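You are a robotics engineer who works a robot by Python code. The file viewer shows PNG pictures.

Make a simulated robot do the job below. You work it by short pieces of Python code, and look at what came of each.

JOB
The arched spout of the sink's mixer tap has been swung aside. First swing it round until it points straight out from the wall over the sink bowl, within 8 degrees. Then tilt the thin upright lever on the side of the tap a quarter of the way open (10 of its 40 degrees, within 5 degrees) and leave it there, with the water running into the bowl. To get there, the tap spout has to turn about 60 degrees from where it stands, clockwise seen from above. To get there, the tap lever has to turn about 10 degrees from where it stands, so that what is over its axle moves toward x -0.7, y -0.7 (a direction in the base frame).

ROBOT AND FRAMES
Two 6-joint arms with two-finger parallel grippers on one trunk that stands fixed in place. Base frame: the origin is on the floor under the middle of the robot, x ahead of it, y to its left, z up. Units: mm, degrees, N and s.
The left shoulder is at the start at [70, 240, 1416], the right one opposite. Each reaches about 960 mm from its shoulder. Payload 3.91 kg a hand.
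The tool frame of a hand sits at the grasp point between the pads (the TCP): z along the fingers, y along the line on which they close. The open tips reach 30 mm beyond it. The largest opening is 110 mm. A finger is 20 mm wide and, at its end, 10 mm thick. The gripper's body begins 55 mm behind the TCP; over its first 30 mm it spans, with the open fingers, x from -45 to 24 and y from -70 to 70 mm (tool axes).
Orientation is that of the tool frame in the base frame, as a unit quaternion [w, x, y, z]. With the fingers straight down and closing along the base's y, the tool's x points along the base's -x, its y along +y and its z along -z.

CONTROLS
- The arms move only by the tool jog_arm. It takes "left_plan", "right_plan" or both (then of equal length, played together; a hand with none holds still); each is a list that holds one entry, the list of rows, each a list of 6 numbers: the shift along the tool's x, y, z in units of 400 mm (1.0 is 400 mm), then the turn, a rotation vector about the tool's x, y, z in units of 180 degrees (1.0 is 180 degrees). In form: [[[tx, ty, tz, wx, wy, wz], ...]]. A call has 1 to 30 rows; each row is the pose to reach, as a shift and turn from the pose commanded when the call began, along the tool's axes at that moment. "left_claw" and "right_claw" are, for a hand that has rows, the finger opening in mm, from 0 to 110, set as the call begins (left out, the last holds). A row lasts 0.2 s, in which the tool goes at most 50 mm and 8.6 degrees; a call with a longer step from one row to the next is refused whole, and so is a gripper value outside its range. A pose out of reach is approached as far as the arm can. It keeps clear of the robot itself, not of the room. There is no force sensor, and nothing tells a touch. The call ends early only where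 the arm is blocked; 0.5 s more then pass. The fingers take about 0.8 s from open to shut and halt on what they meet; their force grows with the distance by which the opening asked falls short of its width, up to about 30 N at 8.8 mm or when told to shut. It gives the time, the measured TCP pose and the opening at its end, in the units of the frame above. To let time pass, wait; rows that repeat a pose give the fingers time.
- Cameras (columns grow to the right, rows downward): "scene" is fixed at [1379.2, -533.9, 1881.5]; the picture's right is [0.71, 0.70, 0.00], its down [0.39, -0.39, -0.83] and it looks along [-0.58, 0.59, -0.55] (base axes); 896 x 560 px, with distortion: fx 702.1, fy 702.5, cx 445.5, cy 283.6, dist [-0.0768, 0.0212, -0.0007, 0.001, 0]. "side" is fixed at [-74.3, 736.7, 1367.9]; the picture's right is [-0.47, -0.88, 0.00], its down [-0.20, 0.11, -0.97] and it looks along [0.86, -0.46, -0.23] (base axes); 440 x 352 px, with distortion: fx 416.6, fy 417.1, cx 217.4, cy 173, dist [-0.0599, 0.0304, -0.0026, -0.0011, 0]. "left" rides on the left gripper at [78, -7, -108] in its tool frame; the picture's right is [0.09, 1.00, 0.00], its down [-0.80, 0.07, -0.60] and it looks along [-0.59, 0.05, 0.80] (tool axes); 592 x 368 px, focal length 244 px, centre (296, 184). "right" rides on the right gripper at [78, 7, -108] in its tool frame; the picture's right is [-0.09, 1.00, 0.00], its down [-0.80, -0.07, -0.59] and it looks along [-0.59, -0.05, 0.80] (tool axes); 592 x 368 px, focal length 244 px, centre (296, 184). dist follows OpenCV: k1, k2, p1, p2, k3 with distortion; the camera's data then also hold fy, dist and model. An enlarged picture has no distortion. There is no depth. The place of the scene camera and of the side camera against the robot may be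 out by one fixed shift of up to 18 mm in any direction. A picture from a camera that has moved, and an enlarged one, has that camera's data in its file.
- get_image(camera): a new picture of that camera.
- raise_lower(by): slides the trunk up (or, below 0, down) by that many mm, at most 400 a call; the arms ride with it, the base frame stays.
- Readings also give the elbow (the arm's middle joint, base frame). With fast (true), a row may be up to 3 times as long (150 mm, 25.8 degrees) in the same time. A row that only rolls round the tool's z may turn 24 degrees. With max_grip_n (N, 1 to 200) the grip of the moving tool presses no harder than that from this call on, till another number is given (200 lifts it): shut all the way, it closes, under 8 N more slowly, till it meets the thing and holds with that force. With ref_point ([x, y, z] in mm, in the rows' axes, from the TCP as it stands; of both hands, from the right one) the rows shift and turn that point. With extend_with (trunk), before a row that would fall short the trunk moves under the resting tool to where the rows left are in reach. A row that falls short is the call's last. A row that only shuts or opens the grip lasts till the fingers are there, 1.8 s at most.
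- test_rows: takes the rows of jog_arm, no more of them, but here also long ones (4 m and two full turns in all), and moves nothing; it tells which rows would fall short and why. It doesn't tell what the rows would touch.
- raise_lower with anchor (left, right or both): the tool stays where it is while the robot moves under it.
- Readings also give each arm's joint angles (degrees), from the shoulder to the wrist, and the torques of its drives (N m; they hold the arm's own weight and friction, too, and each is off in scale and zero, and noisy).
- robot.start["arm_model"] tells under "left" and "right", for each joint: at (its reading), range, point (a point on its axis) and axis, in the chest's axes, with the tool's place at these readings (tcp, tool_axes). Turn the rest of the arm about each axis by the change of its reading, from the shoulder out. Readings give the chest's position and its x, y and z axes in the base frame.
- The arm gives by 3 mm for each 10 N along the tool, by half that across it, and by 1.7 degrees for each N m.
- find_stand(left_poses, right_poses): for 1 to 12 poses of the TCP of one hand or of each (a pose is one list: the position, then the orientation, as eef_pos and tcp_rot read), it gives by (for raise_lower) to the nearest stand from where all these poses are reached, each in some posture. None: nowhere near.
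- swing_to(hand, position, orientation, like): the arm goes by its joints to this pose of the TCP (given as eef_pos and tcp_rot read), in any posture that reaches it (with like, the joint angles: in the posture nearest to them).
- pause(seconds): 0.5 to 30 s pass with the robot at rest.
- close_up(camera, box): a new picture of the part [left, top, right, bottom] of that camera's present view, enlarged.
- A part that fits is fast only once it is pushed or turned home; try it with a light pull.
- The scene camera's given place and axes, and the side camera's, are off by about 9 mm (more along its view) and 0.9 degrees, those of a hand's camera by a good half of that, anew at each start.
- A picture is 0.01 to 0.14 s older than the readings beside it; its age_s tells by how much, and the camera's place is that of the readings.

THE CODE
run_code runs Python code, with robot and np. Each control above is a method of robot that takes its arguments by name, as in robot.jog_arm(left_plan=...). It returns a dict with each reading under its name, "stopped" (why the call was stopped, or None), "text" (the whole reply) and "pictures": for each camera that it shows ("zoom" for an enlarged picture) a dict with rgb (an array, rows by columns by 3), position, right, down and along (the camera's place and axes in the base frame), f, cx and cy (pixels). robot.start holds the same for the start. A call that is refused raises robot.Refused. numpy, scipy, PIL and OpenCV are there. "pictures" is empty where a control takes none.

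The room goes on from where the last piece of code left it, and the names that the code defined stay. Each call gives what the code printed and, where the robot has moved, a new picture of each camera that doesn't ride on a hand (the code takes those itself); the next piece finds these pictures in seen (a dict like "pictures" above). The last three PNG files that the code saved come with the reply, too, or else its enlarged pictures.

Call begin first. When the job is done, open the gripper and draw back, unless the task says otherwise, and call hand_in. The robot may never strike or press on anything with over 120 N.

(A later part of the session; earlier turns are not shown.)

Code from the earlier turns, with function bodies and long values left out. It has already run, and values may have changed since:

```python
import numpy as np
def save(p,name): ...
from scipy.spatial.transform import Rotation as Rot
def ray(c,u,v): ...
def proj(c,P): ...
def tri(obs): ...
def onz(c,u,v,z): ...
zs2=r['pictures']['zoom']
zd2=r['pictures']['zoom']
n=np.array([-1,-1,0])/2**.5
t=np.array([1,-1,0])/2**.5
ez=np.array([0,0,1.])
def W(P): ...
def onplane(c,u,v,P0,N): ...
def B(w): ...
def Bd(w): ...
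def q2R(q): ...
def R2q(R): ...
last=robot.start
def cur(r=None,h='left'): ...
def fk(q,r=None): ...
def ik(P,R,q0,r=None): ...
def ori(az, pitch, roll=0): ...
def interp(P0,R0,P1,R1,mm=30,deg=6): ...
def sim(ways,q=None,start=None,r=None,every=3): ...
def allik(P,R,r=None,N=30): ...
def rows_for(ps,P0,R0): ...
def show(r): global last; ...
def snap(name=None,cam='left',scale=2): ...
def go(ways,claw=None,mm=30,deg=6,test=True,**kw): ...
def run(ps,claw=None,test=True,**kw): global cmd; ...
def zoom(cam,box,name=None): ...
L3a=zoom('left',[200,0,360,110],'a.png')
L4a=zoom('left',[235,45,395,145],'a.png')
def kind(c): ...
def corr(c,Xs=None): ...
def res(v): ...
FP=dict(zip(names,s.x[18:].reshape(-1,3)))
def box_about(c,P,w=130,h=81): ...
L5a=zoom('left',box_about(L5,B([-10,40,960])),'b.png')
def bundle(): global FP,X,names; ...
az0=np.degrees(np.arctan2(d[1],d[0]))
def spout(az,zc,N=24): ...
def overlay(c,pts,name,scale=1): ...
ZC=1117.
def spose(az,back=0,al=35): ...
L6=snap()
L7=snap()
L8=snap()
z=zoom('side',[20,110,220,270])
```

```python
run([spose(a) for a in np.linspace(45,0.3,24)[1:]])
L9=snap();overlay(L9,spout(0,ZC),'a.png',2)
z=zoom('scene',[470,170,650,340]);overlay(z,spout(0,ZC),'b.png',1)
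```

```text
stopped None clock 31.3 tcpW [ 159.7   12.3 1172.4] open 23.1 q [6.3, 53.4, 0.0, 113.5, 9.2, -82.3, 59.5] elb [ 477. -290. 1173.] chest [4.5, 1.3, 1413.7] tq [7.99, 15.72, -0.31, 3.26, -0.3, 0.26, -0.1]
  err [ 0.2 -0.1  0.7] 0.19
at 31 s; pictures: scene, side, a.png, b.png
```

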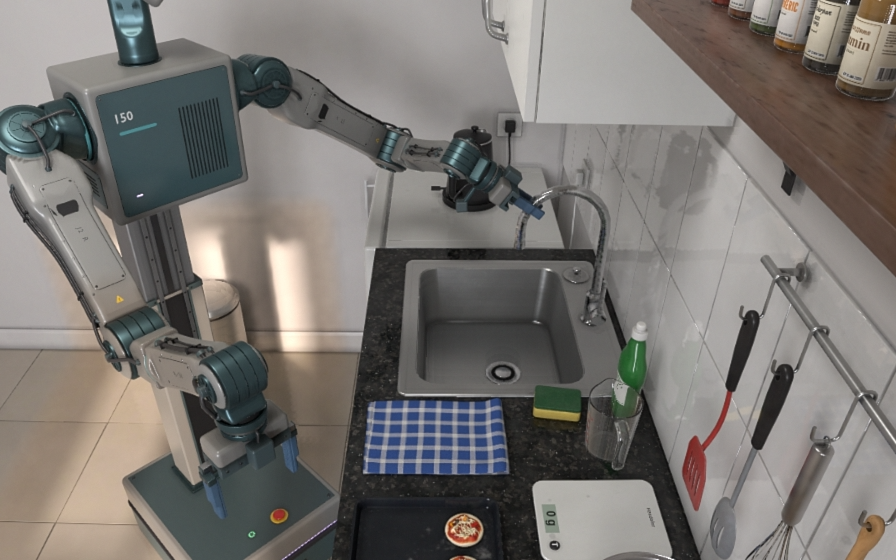

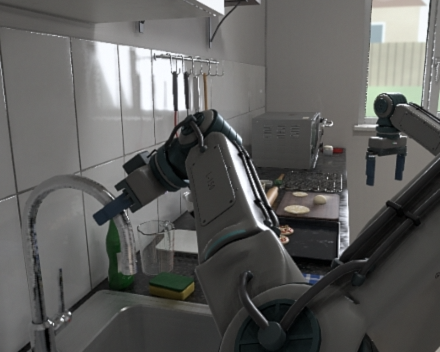

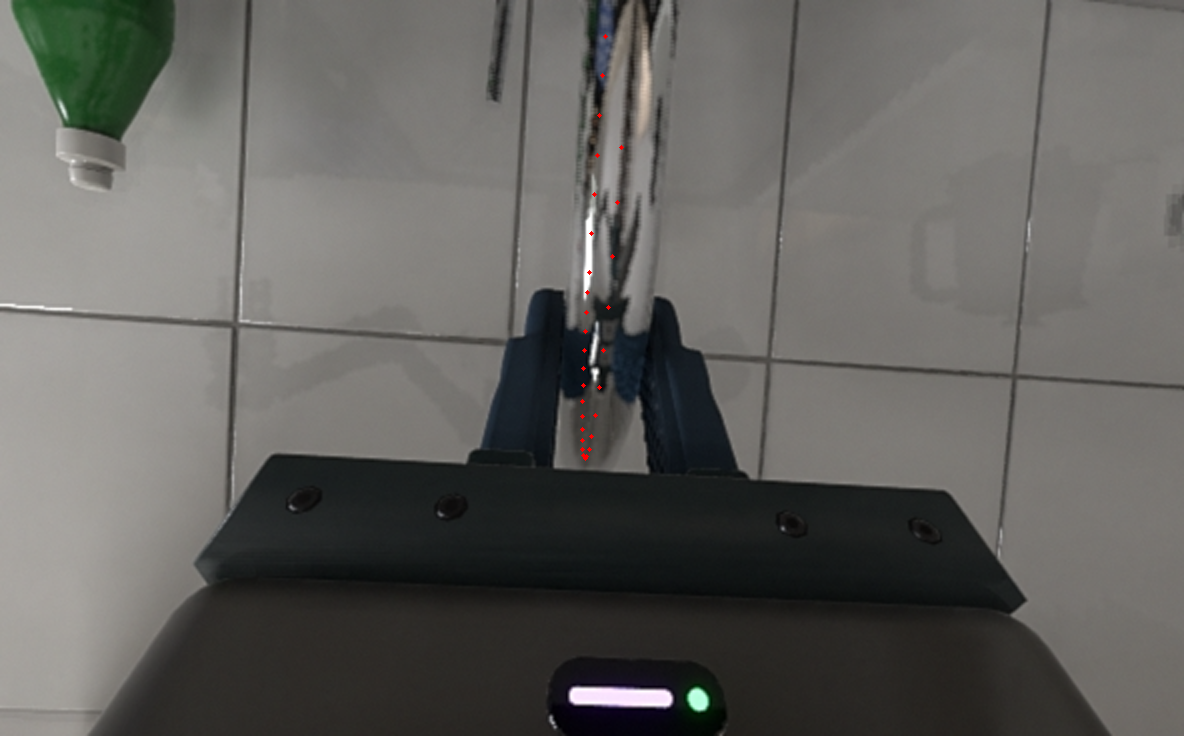

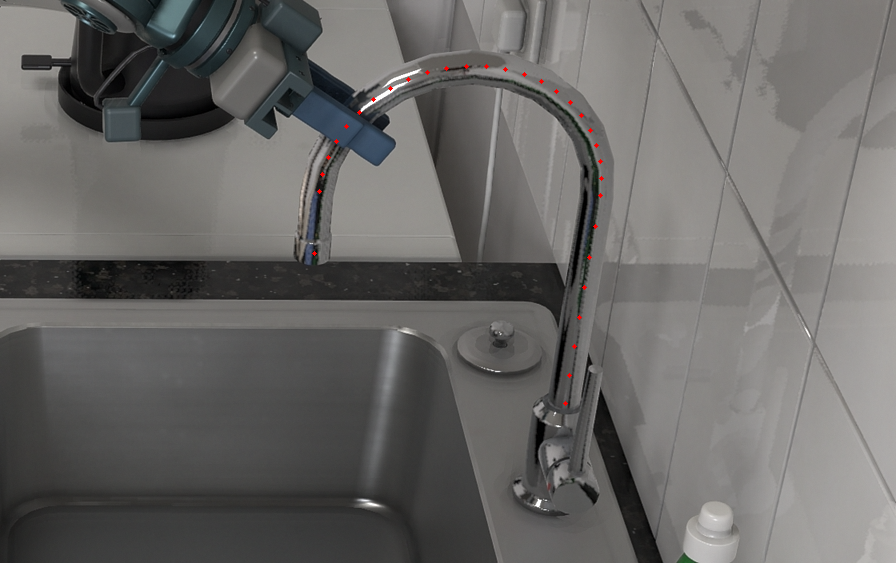

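```python
run([spose(0.3)]*4,claw=80)
go([spose(0.3,85)],mm=20)
L10=snap();overlay(L10,spout(0,ZC),'a.png',2)
LB,e=tri([(corr(c),u,v) for c,u,v in [(L3a,214,175),(L4a,199,160),(L5a,395,101),(zs2,487,363),(zd2,246,218)]]);print('lever base',W(LB),e)
LT=FP['ltop'];ld=(LT-LB)/np.linalg.norm(LT-LB);print(np.degrees(np.arcsin([ld@n,ld@t])))
AX=LB+ld*(FP['dot'][2]-LB[2])/ld[2];print('axle',W(AX))
def lpose(ang=0,back=0,h=78,az=32,pitch=20,inset=10):
    R=ori(az,pitch);z=R.apply([0,0,1]);y=np.cross(z,-ld);y/=np.linalg.norm(y)
    R=Rot.from_matrix(np.stack([np.cross(y,z),y,z],1))
    P=AX+ld*h-z*(inset+back)
    Q=Rot.from_rotvec(np.cross(ez,n)*np.radians(ang))
    return AX+Q.apply(P-AX),Q*R
print(np.degrees((lpose()[1]*ori(32,20).inv()).magnitude()))
ways=[(B([240,170,1150]),ori(20,30)),(B([170,190,1080]),ori(30,22)),lpose(0,100),lpose(0,0),lpose(10,0),lpose(10,100)]
sim(ways,every=4)
```

```text
stopped None clock 33.0 tcpW [ 158.6   11.5 1170.1] open 79.9 q [6.3, 53.3, 0.0, 113.4, 9.2, -82.5, 59.6] elb [ 477. -290. 1173.] chest [4.7, 1.8, 1413.7] tq [10.53, 15.71, -0.07, 4.62, -0.85, 0.42, -0.19]
  err [ 0.4  1.2 -1.6] 0.33
stopped None clock 34.7 tcpW [ 230.9   13.3 1220.7] open 79.9 q [4.5, 59.3, 0.0, 127.6, 13.5, -94.5, 66.4] elb [ 472. -316. 1206.] chest [4.5, 1.8, 1413.7] tq [8.72, 15.23, 0.18, 2.8, -0.69, 0.38, -0.13]
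  err [-0.5 -1.7  0.2] 0.29
lever base [-12.83  72.79 929.79] [1.7, 0.5, 1.0, 1.4, 1.5]
[0.61 3.47]
axle [-12.98  71.95 915.92]
2.8326064300591334
tcp [ 237.  118. 1174.] q [ 19.  15.   0. 115. -32. -96.  43.] err 0.0 elb [ 566.  -65. 1046.] wr [ 394.  156. 1274.]
tcp [ 240.  170. 1150.] q [ 22.   4.   0. 105. -48. -91.  47.] err 0.0 elb [ 602.   11. 1043.] wr [ 395.  226. 1245.]
--
tcp [ 170.  190. 1080.] q [ 28.   4.   0.  79. -60. -82.  68.] err 0.0 elb [ 574.   36. 1063.] wr [ 323.  278. 1151.]
--
tcp [  94.  143. 1041.] q [ 32.  12.   0.  65. -56. -75.  74.] err 0.0 elb [ 524.    9. 1083.] wr [ 246.  237. 1107.]
tcp [  76.  131. 1031.] q [ 33.  14.   0.  60. -56. -73.  76.] err 0.0 elb [ 512.    6. 1091.] wr [ 227.  226. 1096.]
--
tcp [ -4.  82. 997.] q [ 42.  19.   0.  37. -58. -60.  87.] err 0.0 elb [ 456.    7. 1140.] wr [ 147.  176. 1062.]
--
tcp [ 10.  82. 994.] q [ 39.  18.   0.  38. -69. -60.  99.] err 0.0 elb [ 473.    2. 1122.] wr [ 170.  176. 1032.]
--
tcp [  94.  131. 1014.] q [ 29.  12.   0.  60. -68. -70.  89.] err 0.0 elb [ 536.    1. 1074.] wr [ 255.  226. 1052.]
--
at 35 s; pictures: scene, side, a.png
```

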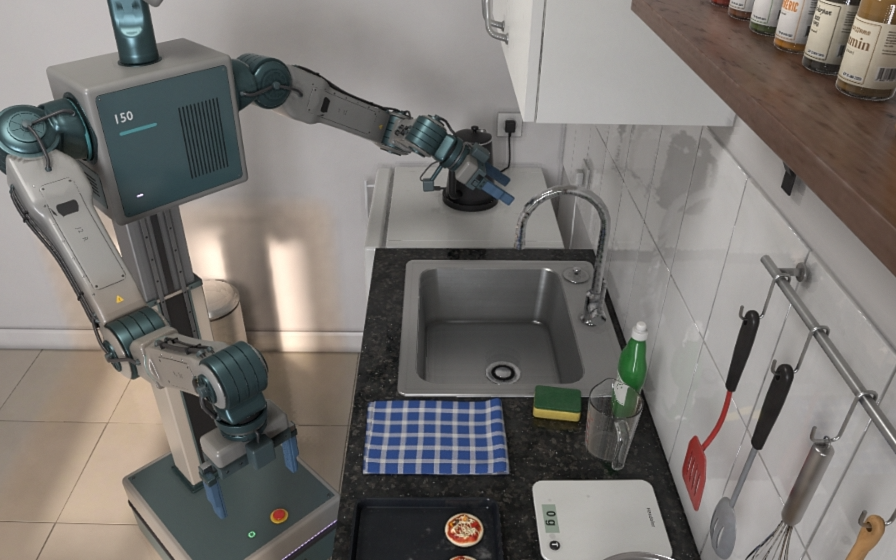

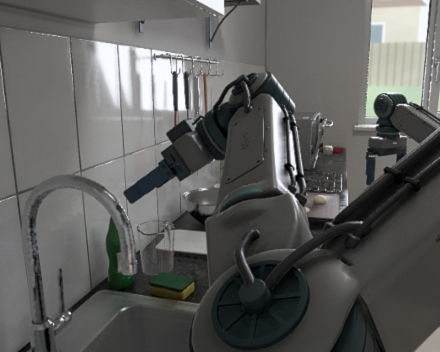

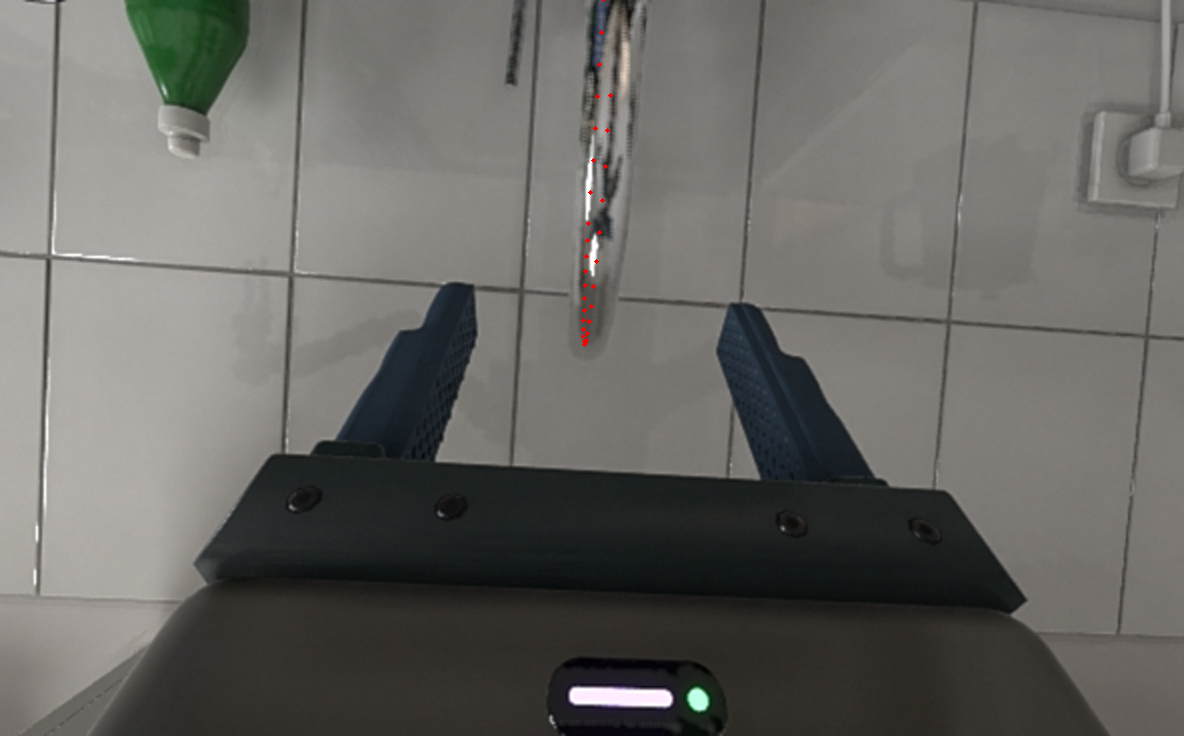

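```python
go([(B([255,100,1200]),ori(10,33)),(B([245,180,1150]),ori(22,30)),(B([170,190,1080]),ori(30,22))],claw=44)
go([lpose(0,70)],mm=20)
def lever(ang):
    Q=Rot.from_rotvec(np.cross(ez,n)*np.radians(ang))
    return np.array([AX+Q.apply(ld*h) for h in np.linspace(0,np.linalg.norm(LT-AX),8)])
L11=snap();overlay(L11,np.vstack([lever(0),spout(0,ZC)]),'a.png',2)
```

```text
stopped None clock 38.3 tcpW [ 169.3  190.5 1081.8] open 43.8 q [27.6, 4.4, 0.0, 80.8, -59.9, -82.5, 67.6] elb [ 576.   36. 1059.] chest [5.1, 1.0, 1413.1] tq [19.04, 2.4, -0.06, 7.84, -0.76, 0.6, -0.08]
  err [0.9 0.2 1.8] 0.67
stopped None clock 40.6 tcpW [  50.8  117.1 1020.6] open 43.8 q [34.1, 15.7, 0.0, 56.6, -55.3, -70.2, 77.9] elb [ 498.   -3. 1100.] chest [5.0, 1.3, 1413.1] tq [19.71, 7.14, -0.28, 8.62, -0.81, 0.4, -0.18]
  err [ 1.   0.2 -0.5] 0.25
at 41 s; pictures: scene, side, a.png
```

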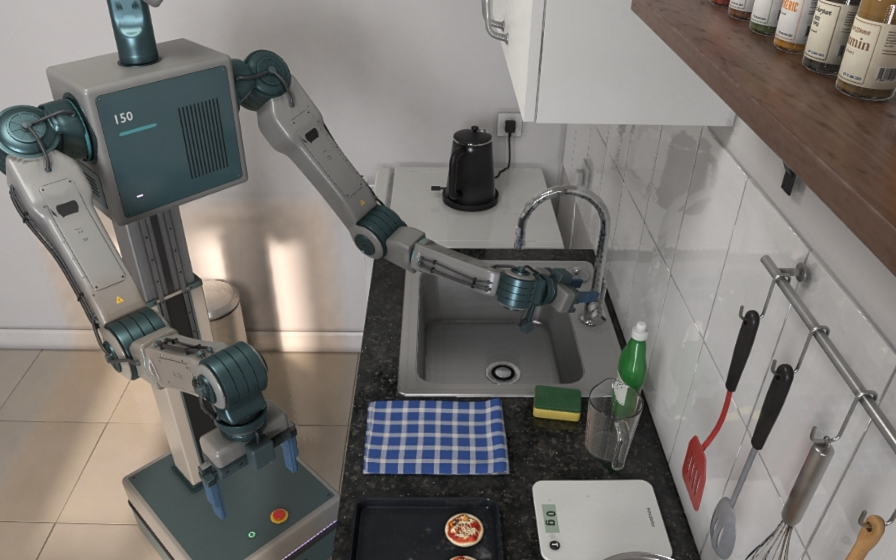

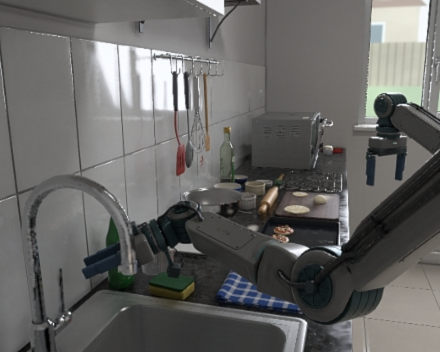

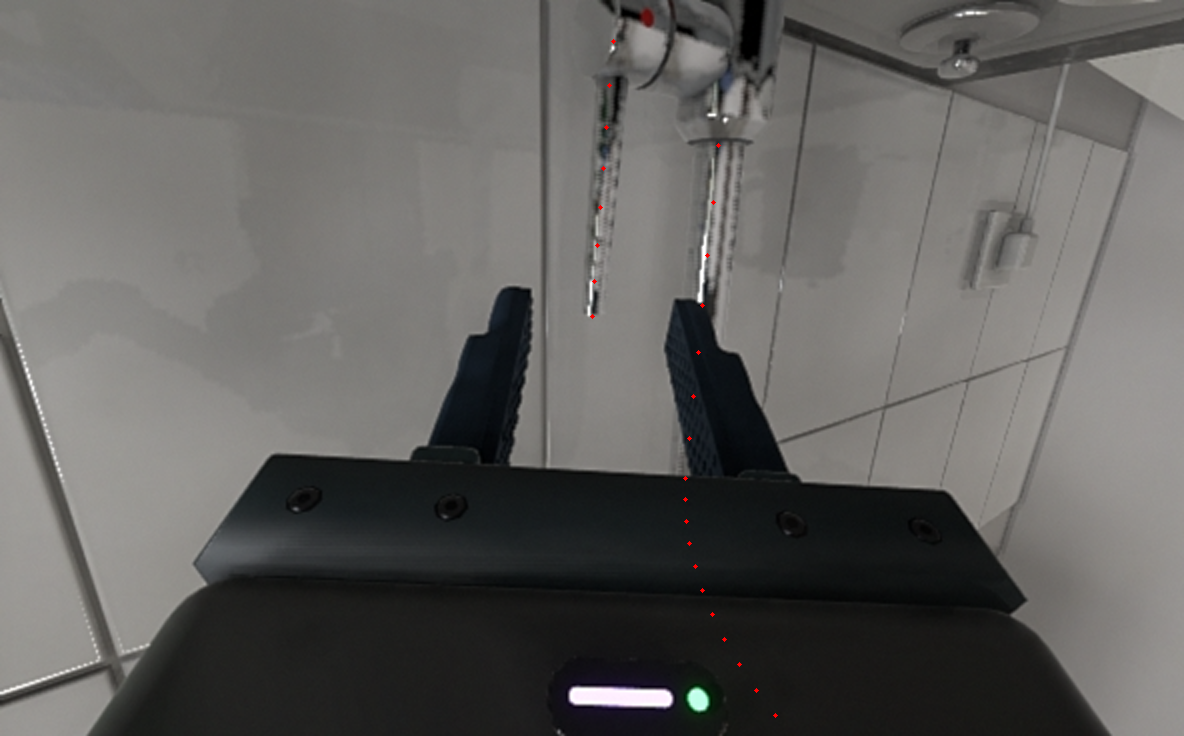

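```python
go([lpose(0,0)],mm=12)
L12=snap();overlay(L12,np.vstack([lever(0)]),'a.png',2)
z=zoom('side',[10,240,130,340]);overlay(z,lever(0),'b.png',2)
z=zoom('scene',[540,255,650,335]);overlay(z,lever(0),'c.png',1)
```

```text
stopped None clock 43.1 tcpW [ -2.8  80.5 997.3] open 43.8 q [40.6, 19.4, 0.0, 39.9, -56.6, -61.4, 85.1] elb [ 461.   -1. 1133.] chest [5.1, 0.6, 1412.6] tq [20.85, 7.32, -0.05, 8.74, -0.77, 0.09, -0.2]
  err [-1.8 -0.1  0.1] 0.17
at 43 s; pictures: scene, side, a.png, b.png, c.png
```

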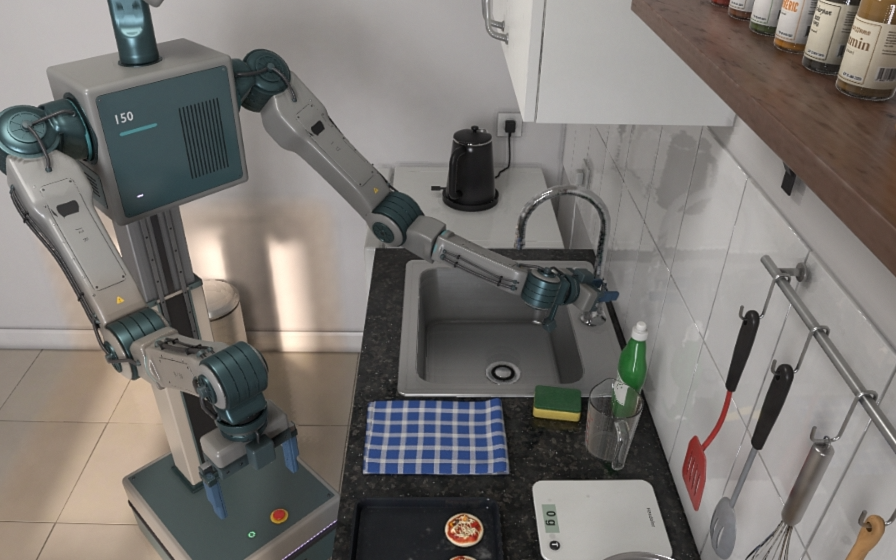

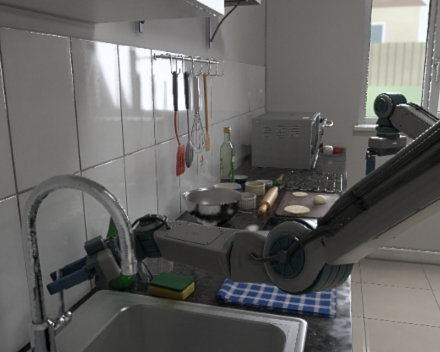

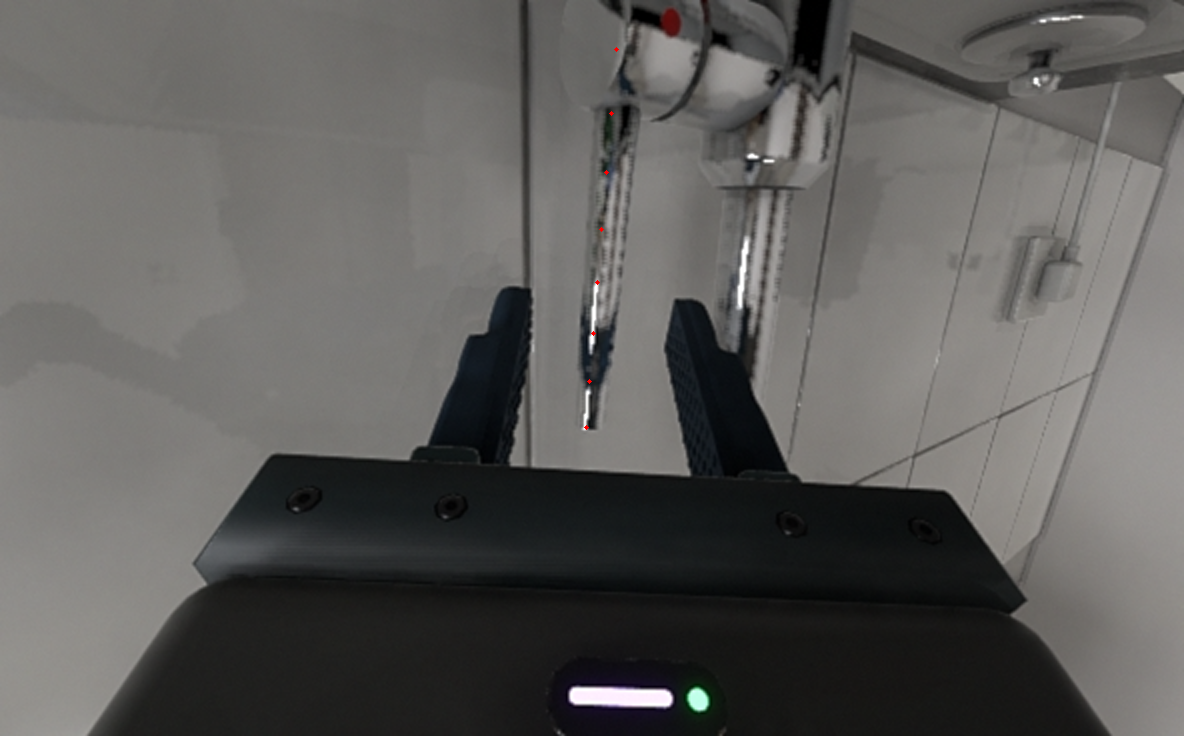

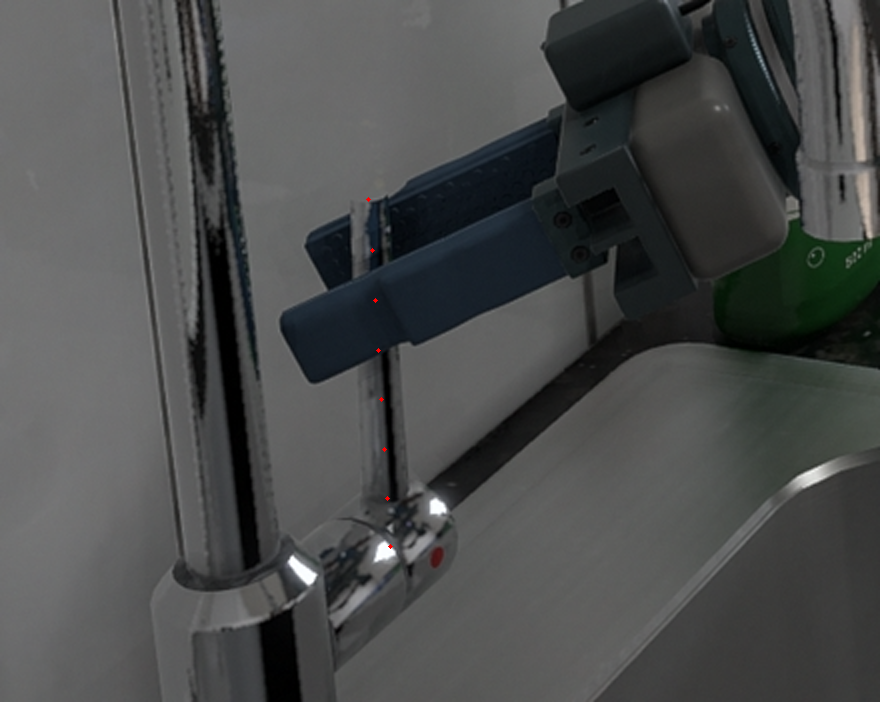

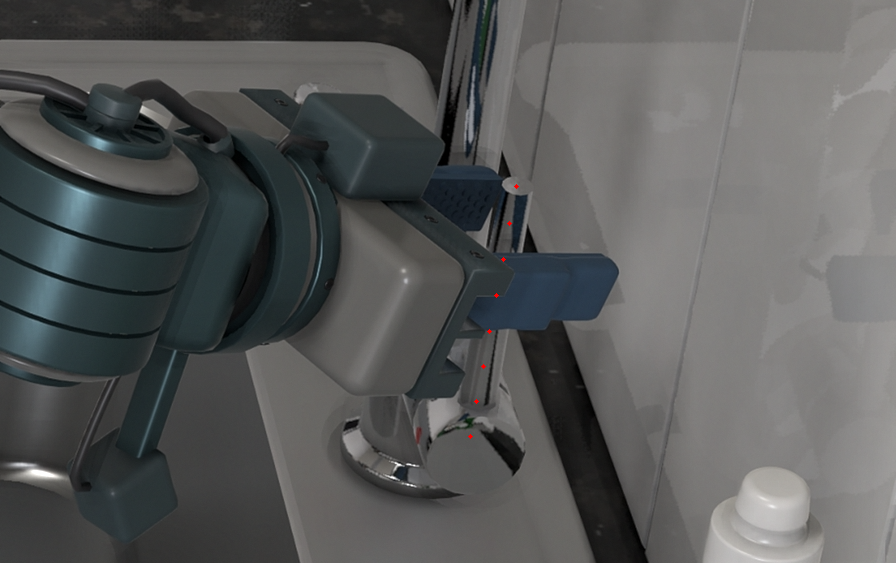

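```python
run([cur()]*7,claw=0,max_grip_n=18)
Pg,Rg=cur()
print('opening',last['left_opening'])
def lrot(ang):
    Q=Rot.from_rotvec(np.cross(ez,n)*np.radians(ang));return AX+Q.apply(Pg-AX),Q*Rg
assert 5<last['left_opening']<14
run([lrot(a) for a in np.linspace(0,10,11)[1:]])
lv=np.vstack([lever(0)[-1:],lever(5)[-1:],lever(10),lever(15)[-1:]])
L13=snap();overlay(L13,lv,'a.png',2)
z=zoom('side',[10,240,150,352]);overlay(z,lv,'b.png',2)
z=zoom('scene',[540,255,650,335]);overlay(z,lv,'c.png',1)
```

```text
stopped None clock 45.8 tcpW [ -3.4  82.3 998.4] open 11.1 q [40.4, 19.4, 0.0, 40.5, -56.3, -61.5, 84.6] elb [ 462.   -0. 1132.] chest [7.6, 0.7, 1412.8] tq [20.72, 10.8, 0.21, 8.21, -1.06, -0.55, -0.24]
  err [ 1.7 -0.9  1.1] 0.32
opening 11.1
stopped None clock 48.2 tcpW [ 10.4  83.1 995. ] open 11.1 q [37.1, 18.2, 0.0, 41.9, -67.2, -60.8, 96.5] elb [ 477.   -4. 1116.] chest [7.8, 0.5, 1412.9] tq [17.93, 9.17, -0.25, 6.73, -0.61, -0.93, 0.23]
  err [ 0.8 -0.3 -0.5] 0.43
at 49 s; pictures: scene, side, a.png, b.png, c.png
```

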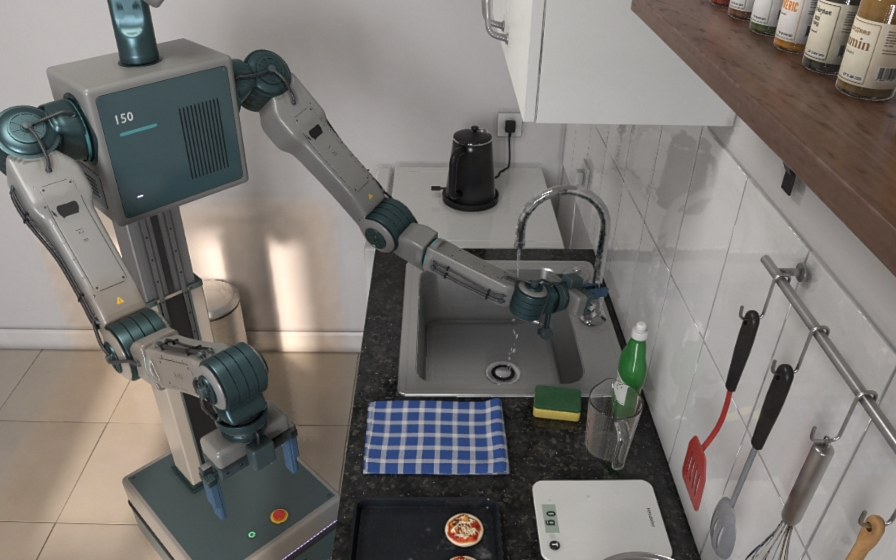

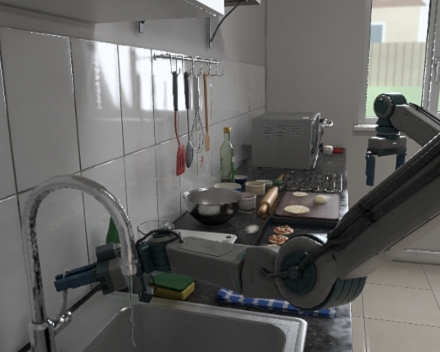

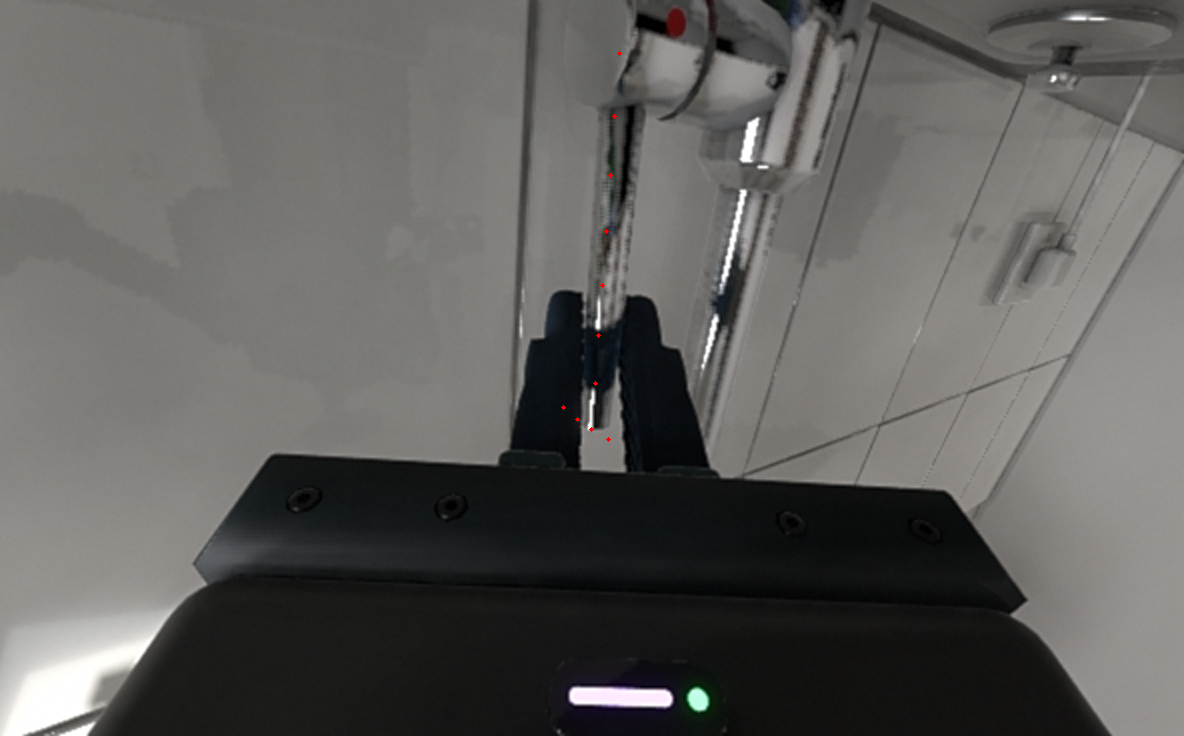

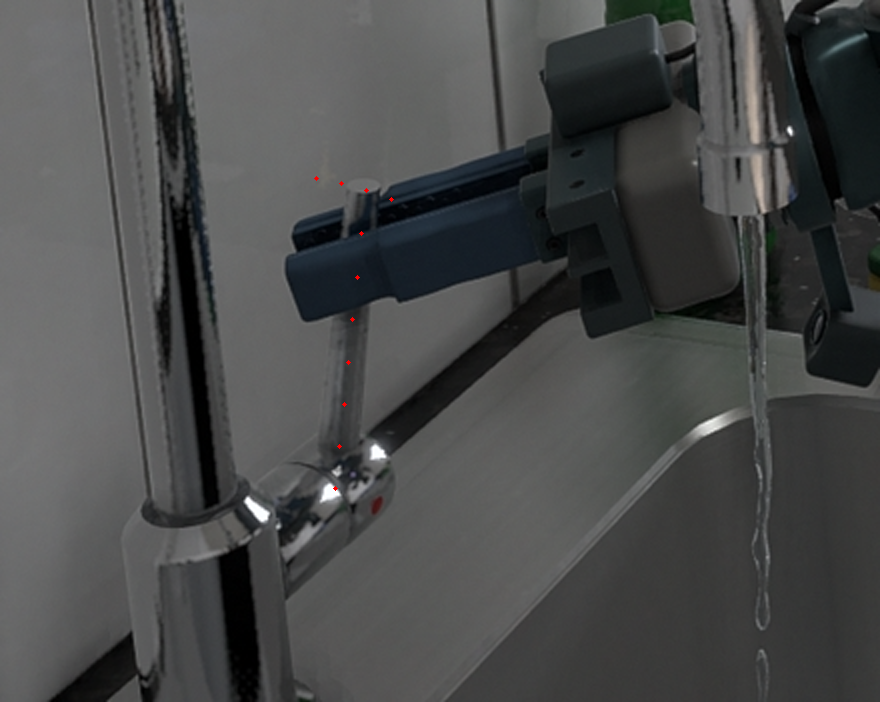

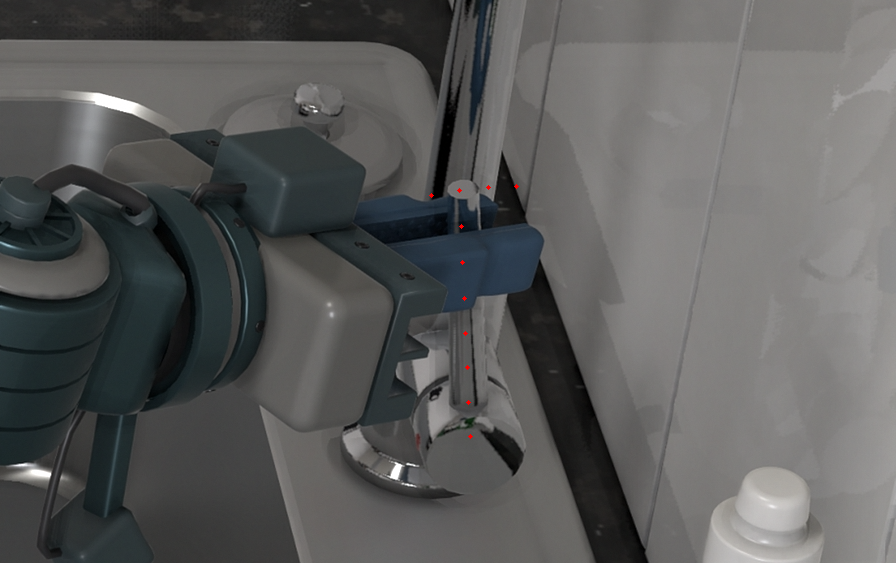

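```python
run([cur()]*5,claw=44)
P,R=cur()
go([(P-R.apply([0,0,90]),R)],mm=15)
ways=[(B([190,200,1090]),ori(30,22)),(B([270,200,1170]),ori(20,35))]
sim(ways,every=4)
z=zoom('side',[10,240,150,352]);overlay(z,lv,'b.png',2)
```

```text
stopped None clock 55.4 tcpW [ 11.   79.9 995. ] open 44.4 q [37.0, 18.3, 0.0, 42.0, -66.9, -61.2, 96.9] elb [ 478.   -6. 1114.] chest [5.8, 1.9, 1413.4] tq [20.39, 8.0, -0.01, 8.27, -0.8, 0.0, -0.22]
  err [-2.7  1.8  0. ] 0.83
stopped None clock 57.6 tcpW [  87.3  124.4 1013. ] open 44.4 q [28.9, 12.5, 0.0, 60.8, -66.5, -70.4, 88.1] elb [ 533.   -6. 1075.] chest [5.6, 1.4, 1413.4] tq [19.4, 5.49, -0.26, 8.35, -0.99, 0.28, -0.08]
  err [-1.1  0.1 -0.4] 0.1
tcp [ 169.  185. 1075.] q [ 27.   4.   0.  79. -62. -81.  70.] err 0.0 elb [ 577.   31. 1060.] wr [ 324.  275. 1139.]
tcp [ 190.  200. 1090.] q [ 27.   2.   0.  82. -62. -84.  66.] err 0.0 elb [ 589.   45. 1060.] wr [ 343.  288. 1161.]
--
tcp [ 270.  200. 1170.] q [ 26.  -2.   0. 107. -50. -97.  42.] err 0.0 elb [ 617.   57. 1053.] wr [ 416.  253. 1279.]
--
at 58 s; pictures: scene, side, b.png
```

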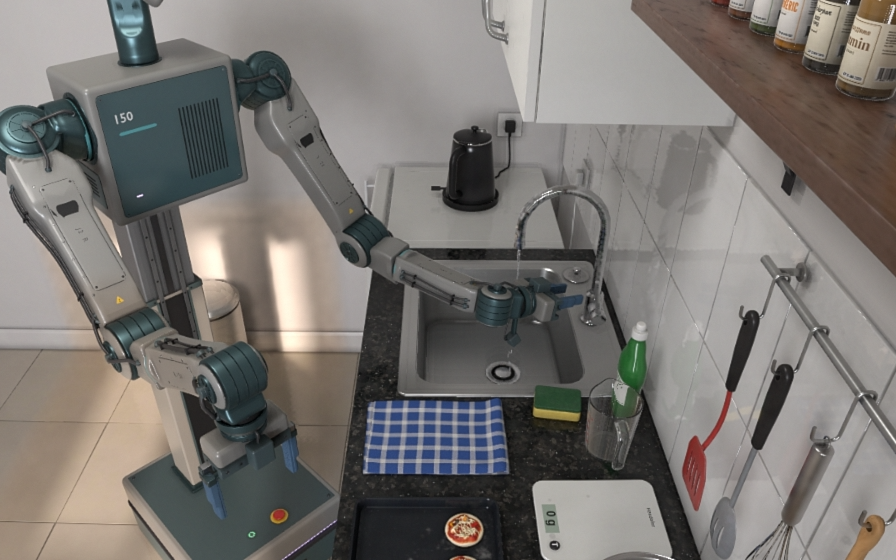

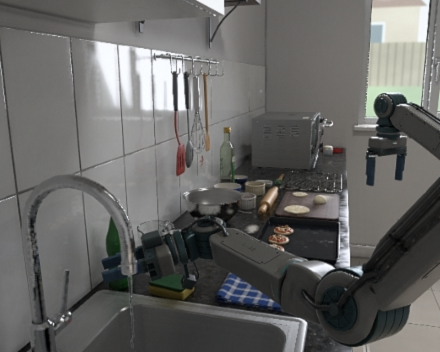

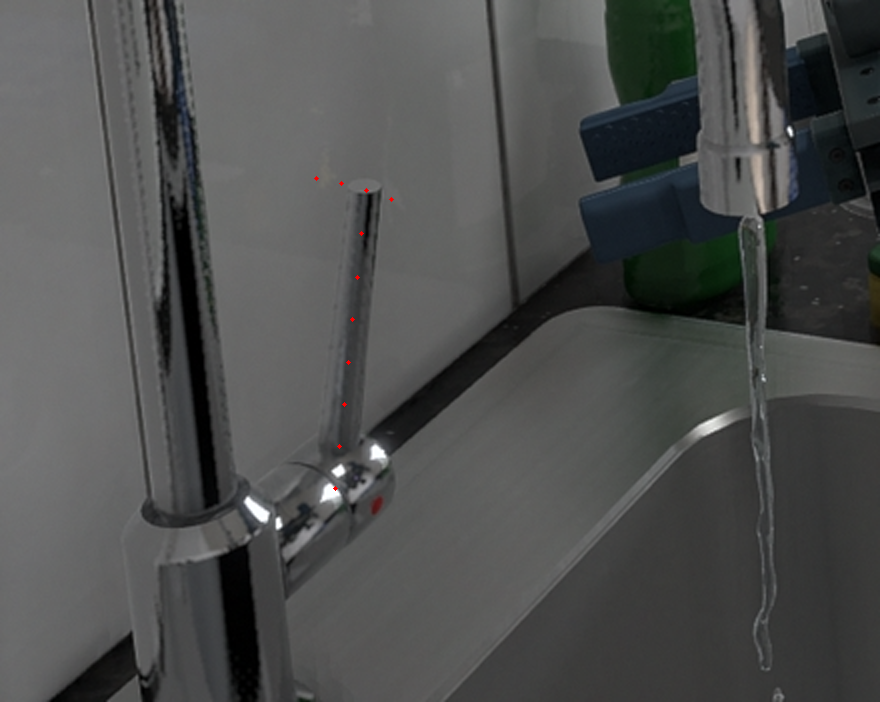

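```python
go(ways)
run([cur()]*3,claw=110)
show(robot.pause(seconds=3))
def outl(az): return spout(az,ZC)[-1:]
pts=np.vstack([lv,outl(-8),outl(0),outl(8)])
zf=zoom('scene',[470,170,650,400]);overlay(zf,pts,'a.png',1)
zg=zoom('side',[0,160,200,352]);overlay(zg,pts,'b.png',2)
Lf=snap();overlay(Lf,pts,'c.png',2)
```

```text
stopped None clock 64.4 tcpW [ 270.4  200.3 1167.7] open 44.4 q [25.1, -2.3, 0.0, 107.3, -50.7, -96.5, 41.9] elb [ 623.   56. 1049.] chest [4.6, -0.5, 1413.5] tq [16.8, 0.07, 0.06, 6.49, -0.61, 0.65, -0.12]
  err [-0.1 -0.5 -2.3] 0.43
stopped None clock 66.2 tcpW [ 270.3  199.8 1168.2] open 109.8 q [25.1, -2.2, 0.0, 107.3, -50.7, -96.7, 41.8] elb [ 622.   57. 1052.] chest [4.2, -0.8, 1413.5] tq [16.58, -0.49, 0.12, 6.19, -0.56, 0.68, -0.13]
  err [-0.3  0.4  0.5] 0.19
stopped None clock 69.3 tcpW [ 270.3  199.8 1168.2] open 109.8 q [25.1, -2.2, 0.0, 107.3, -50.7, -96.7, 41.8] elb [ 622.   57. 1052.] chest [4.2, -0.8, 1413.5] tq [16.47, -0.28, 0.16, 6.62, -0.53, 0.72, -0.13]
at 70 s; pictures: scene, side, a.png, b.png, c.png
```

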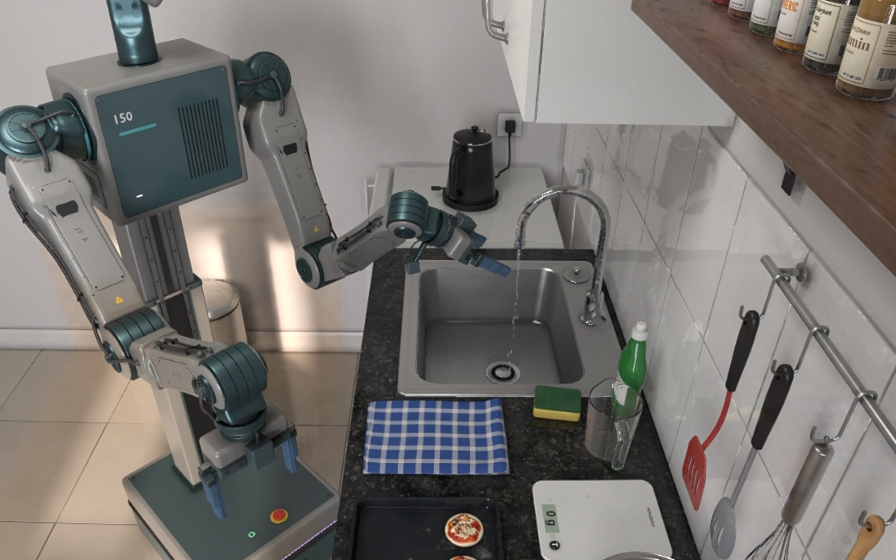

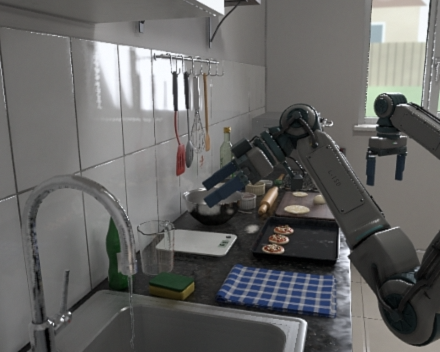

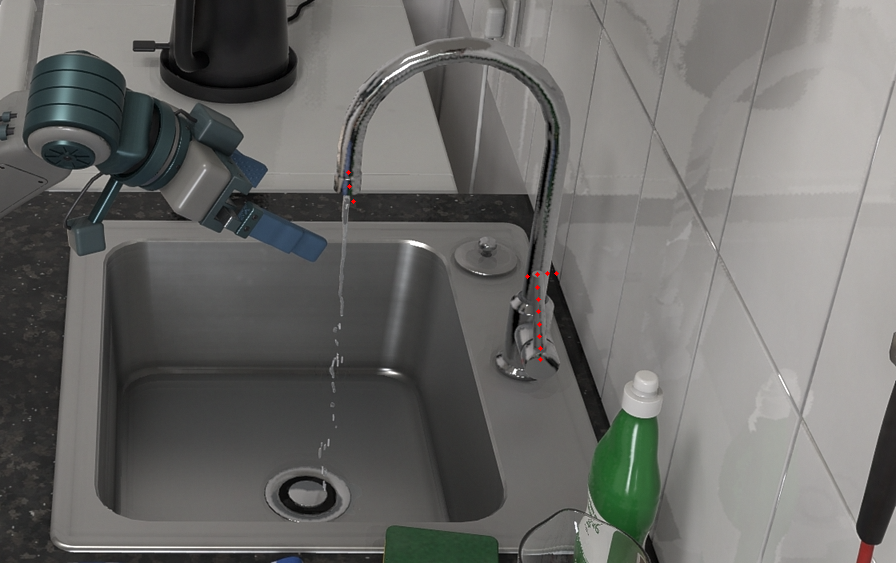

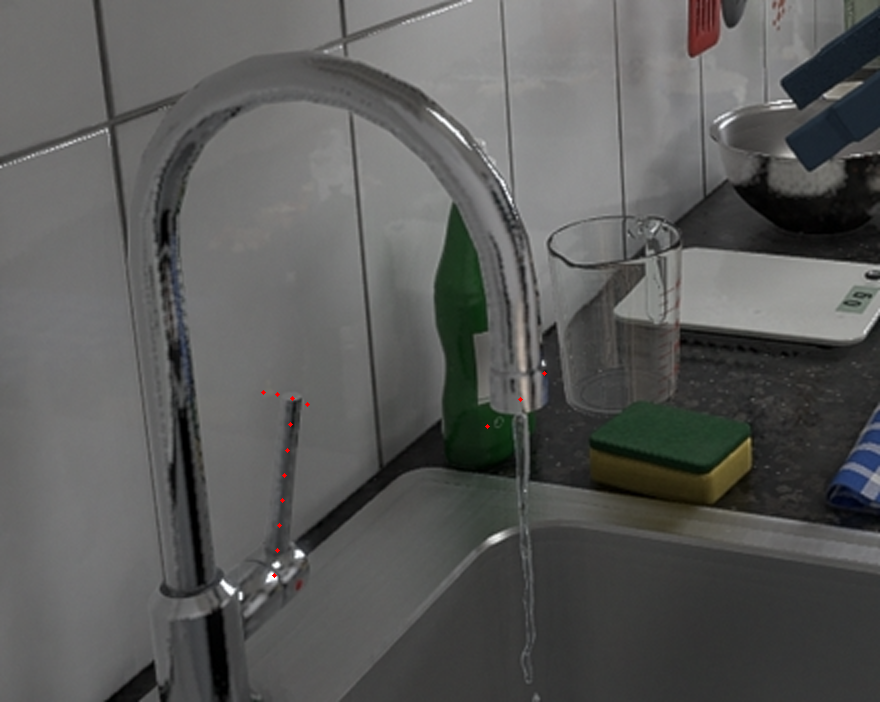

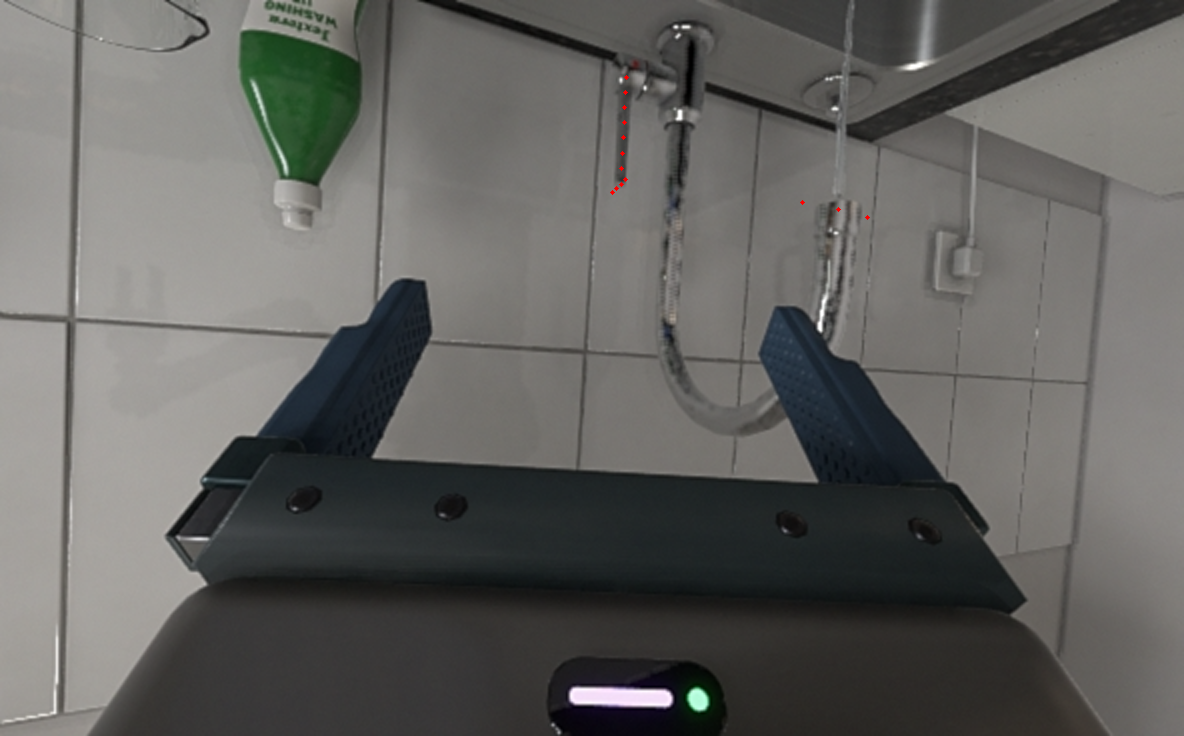

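Request:
hand_in()

```text
Handed in.
```

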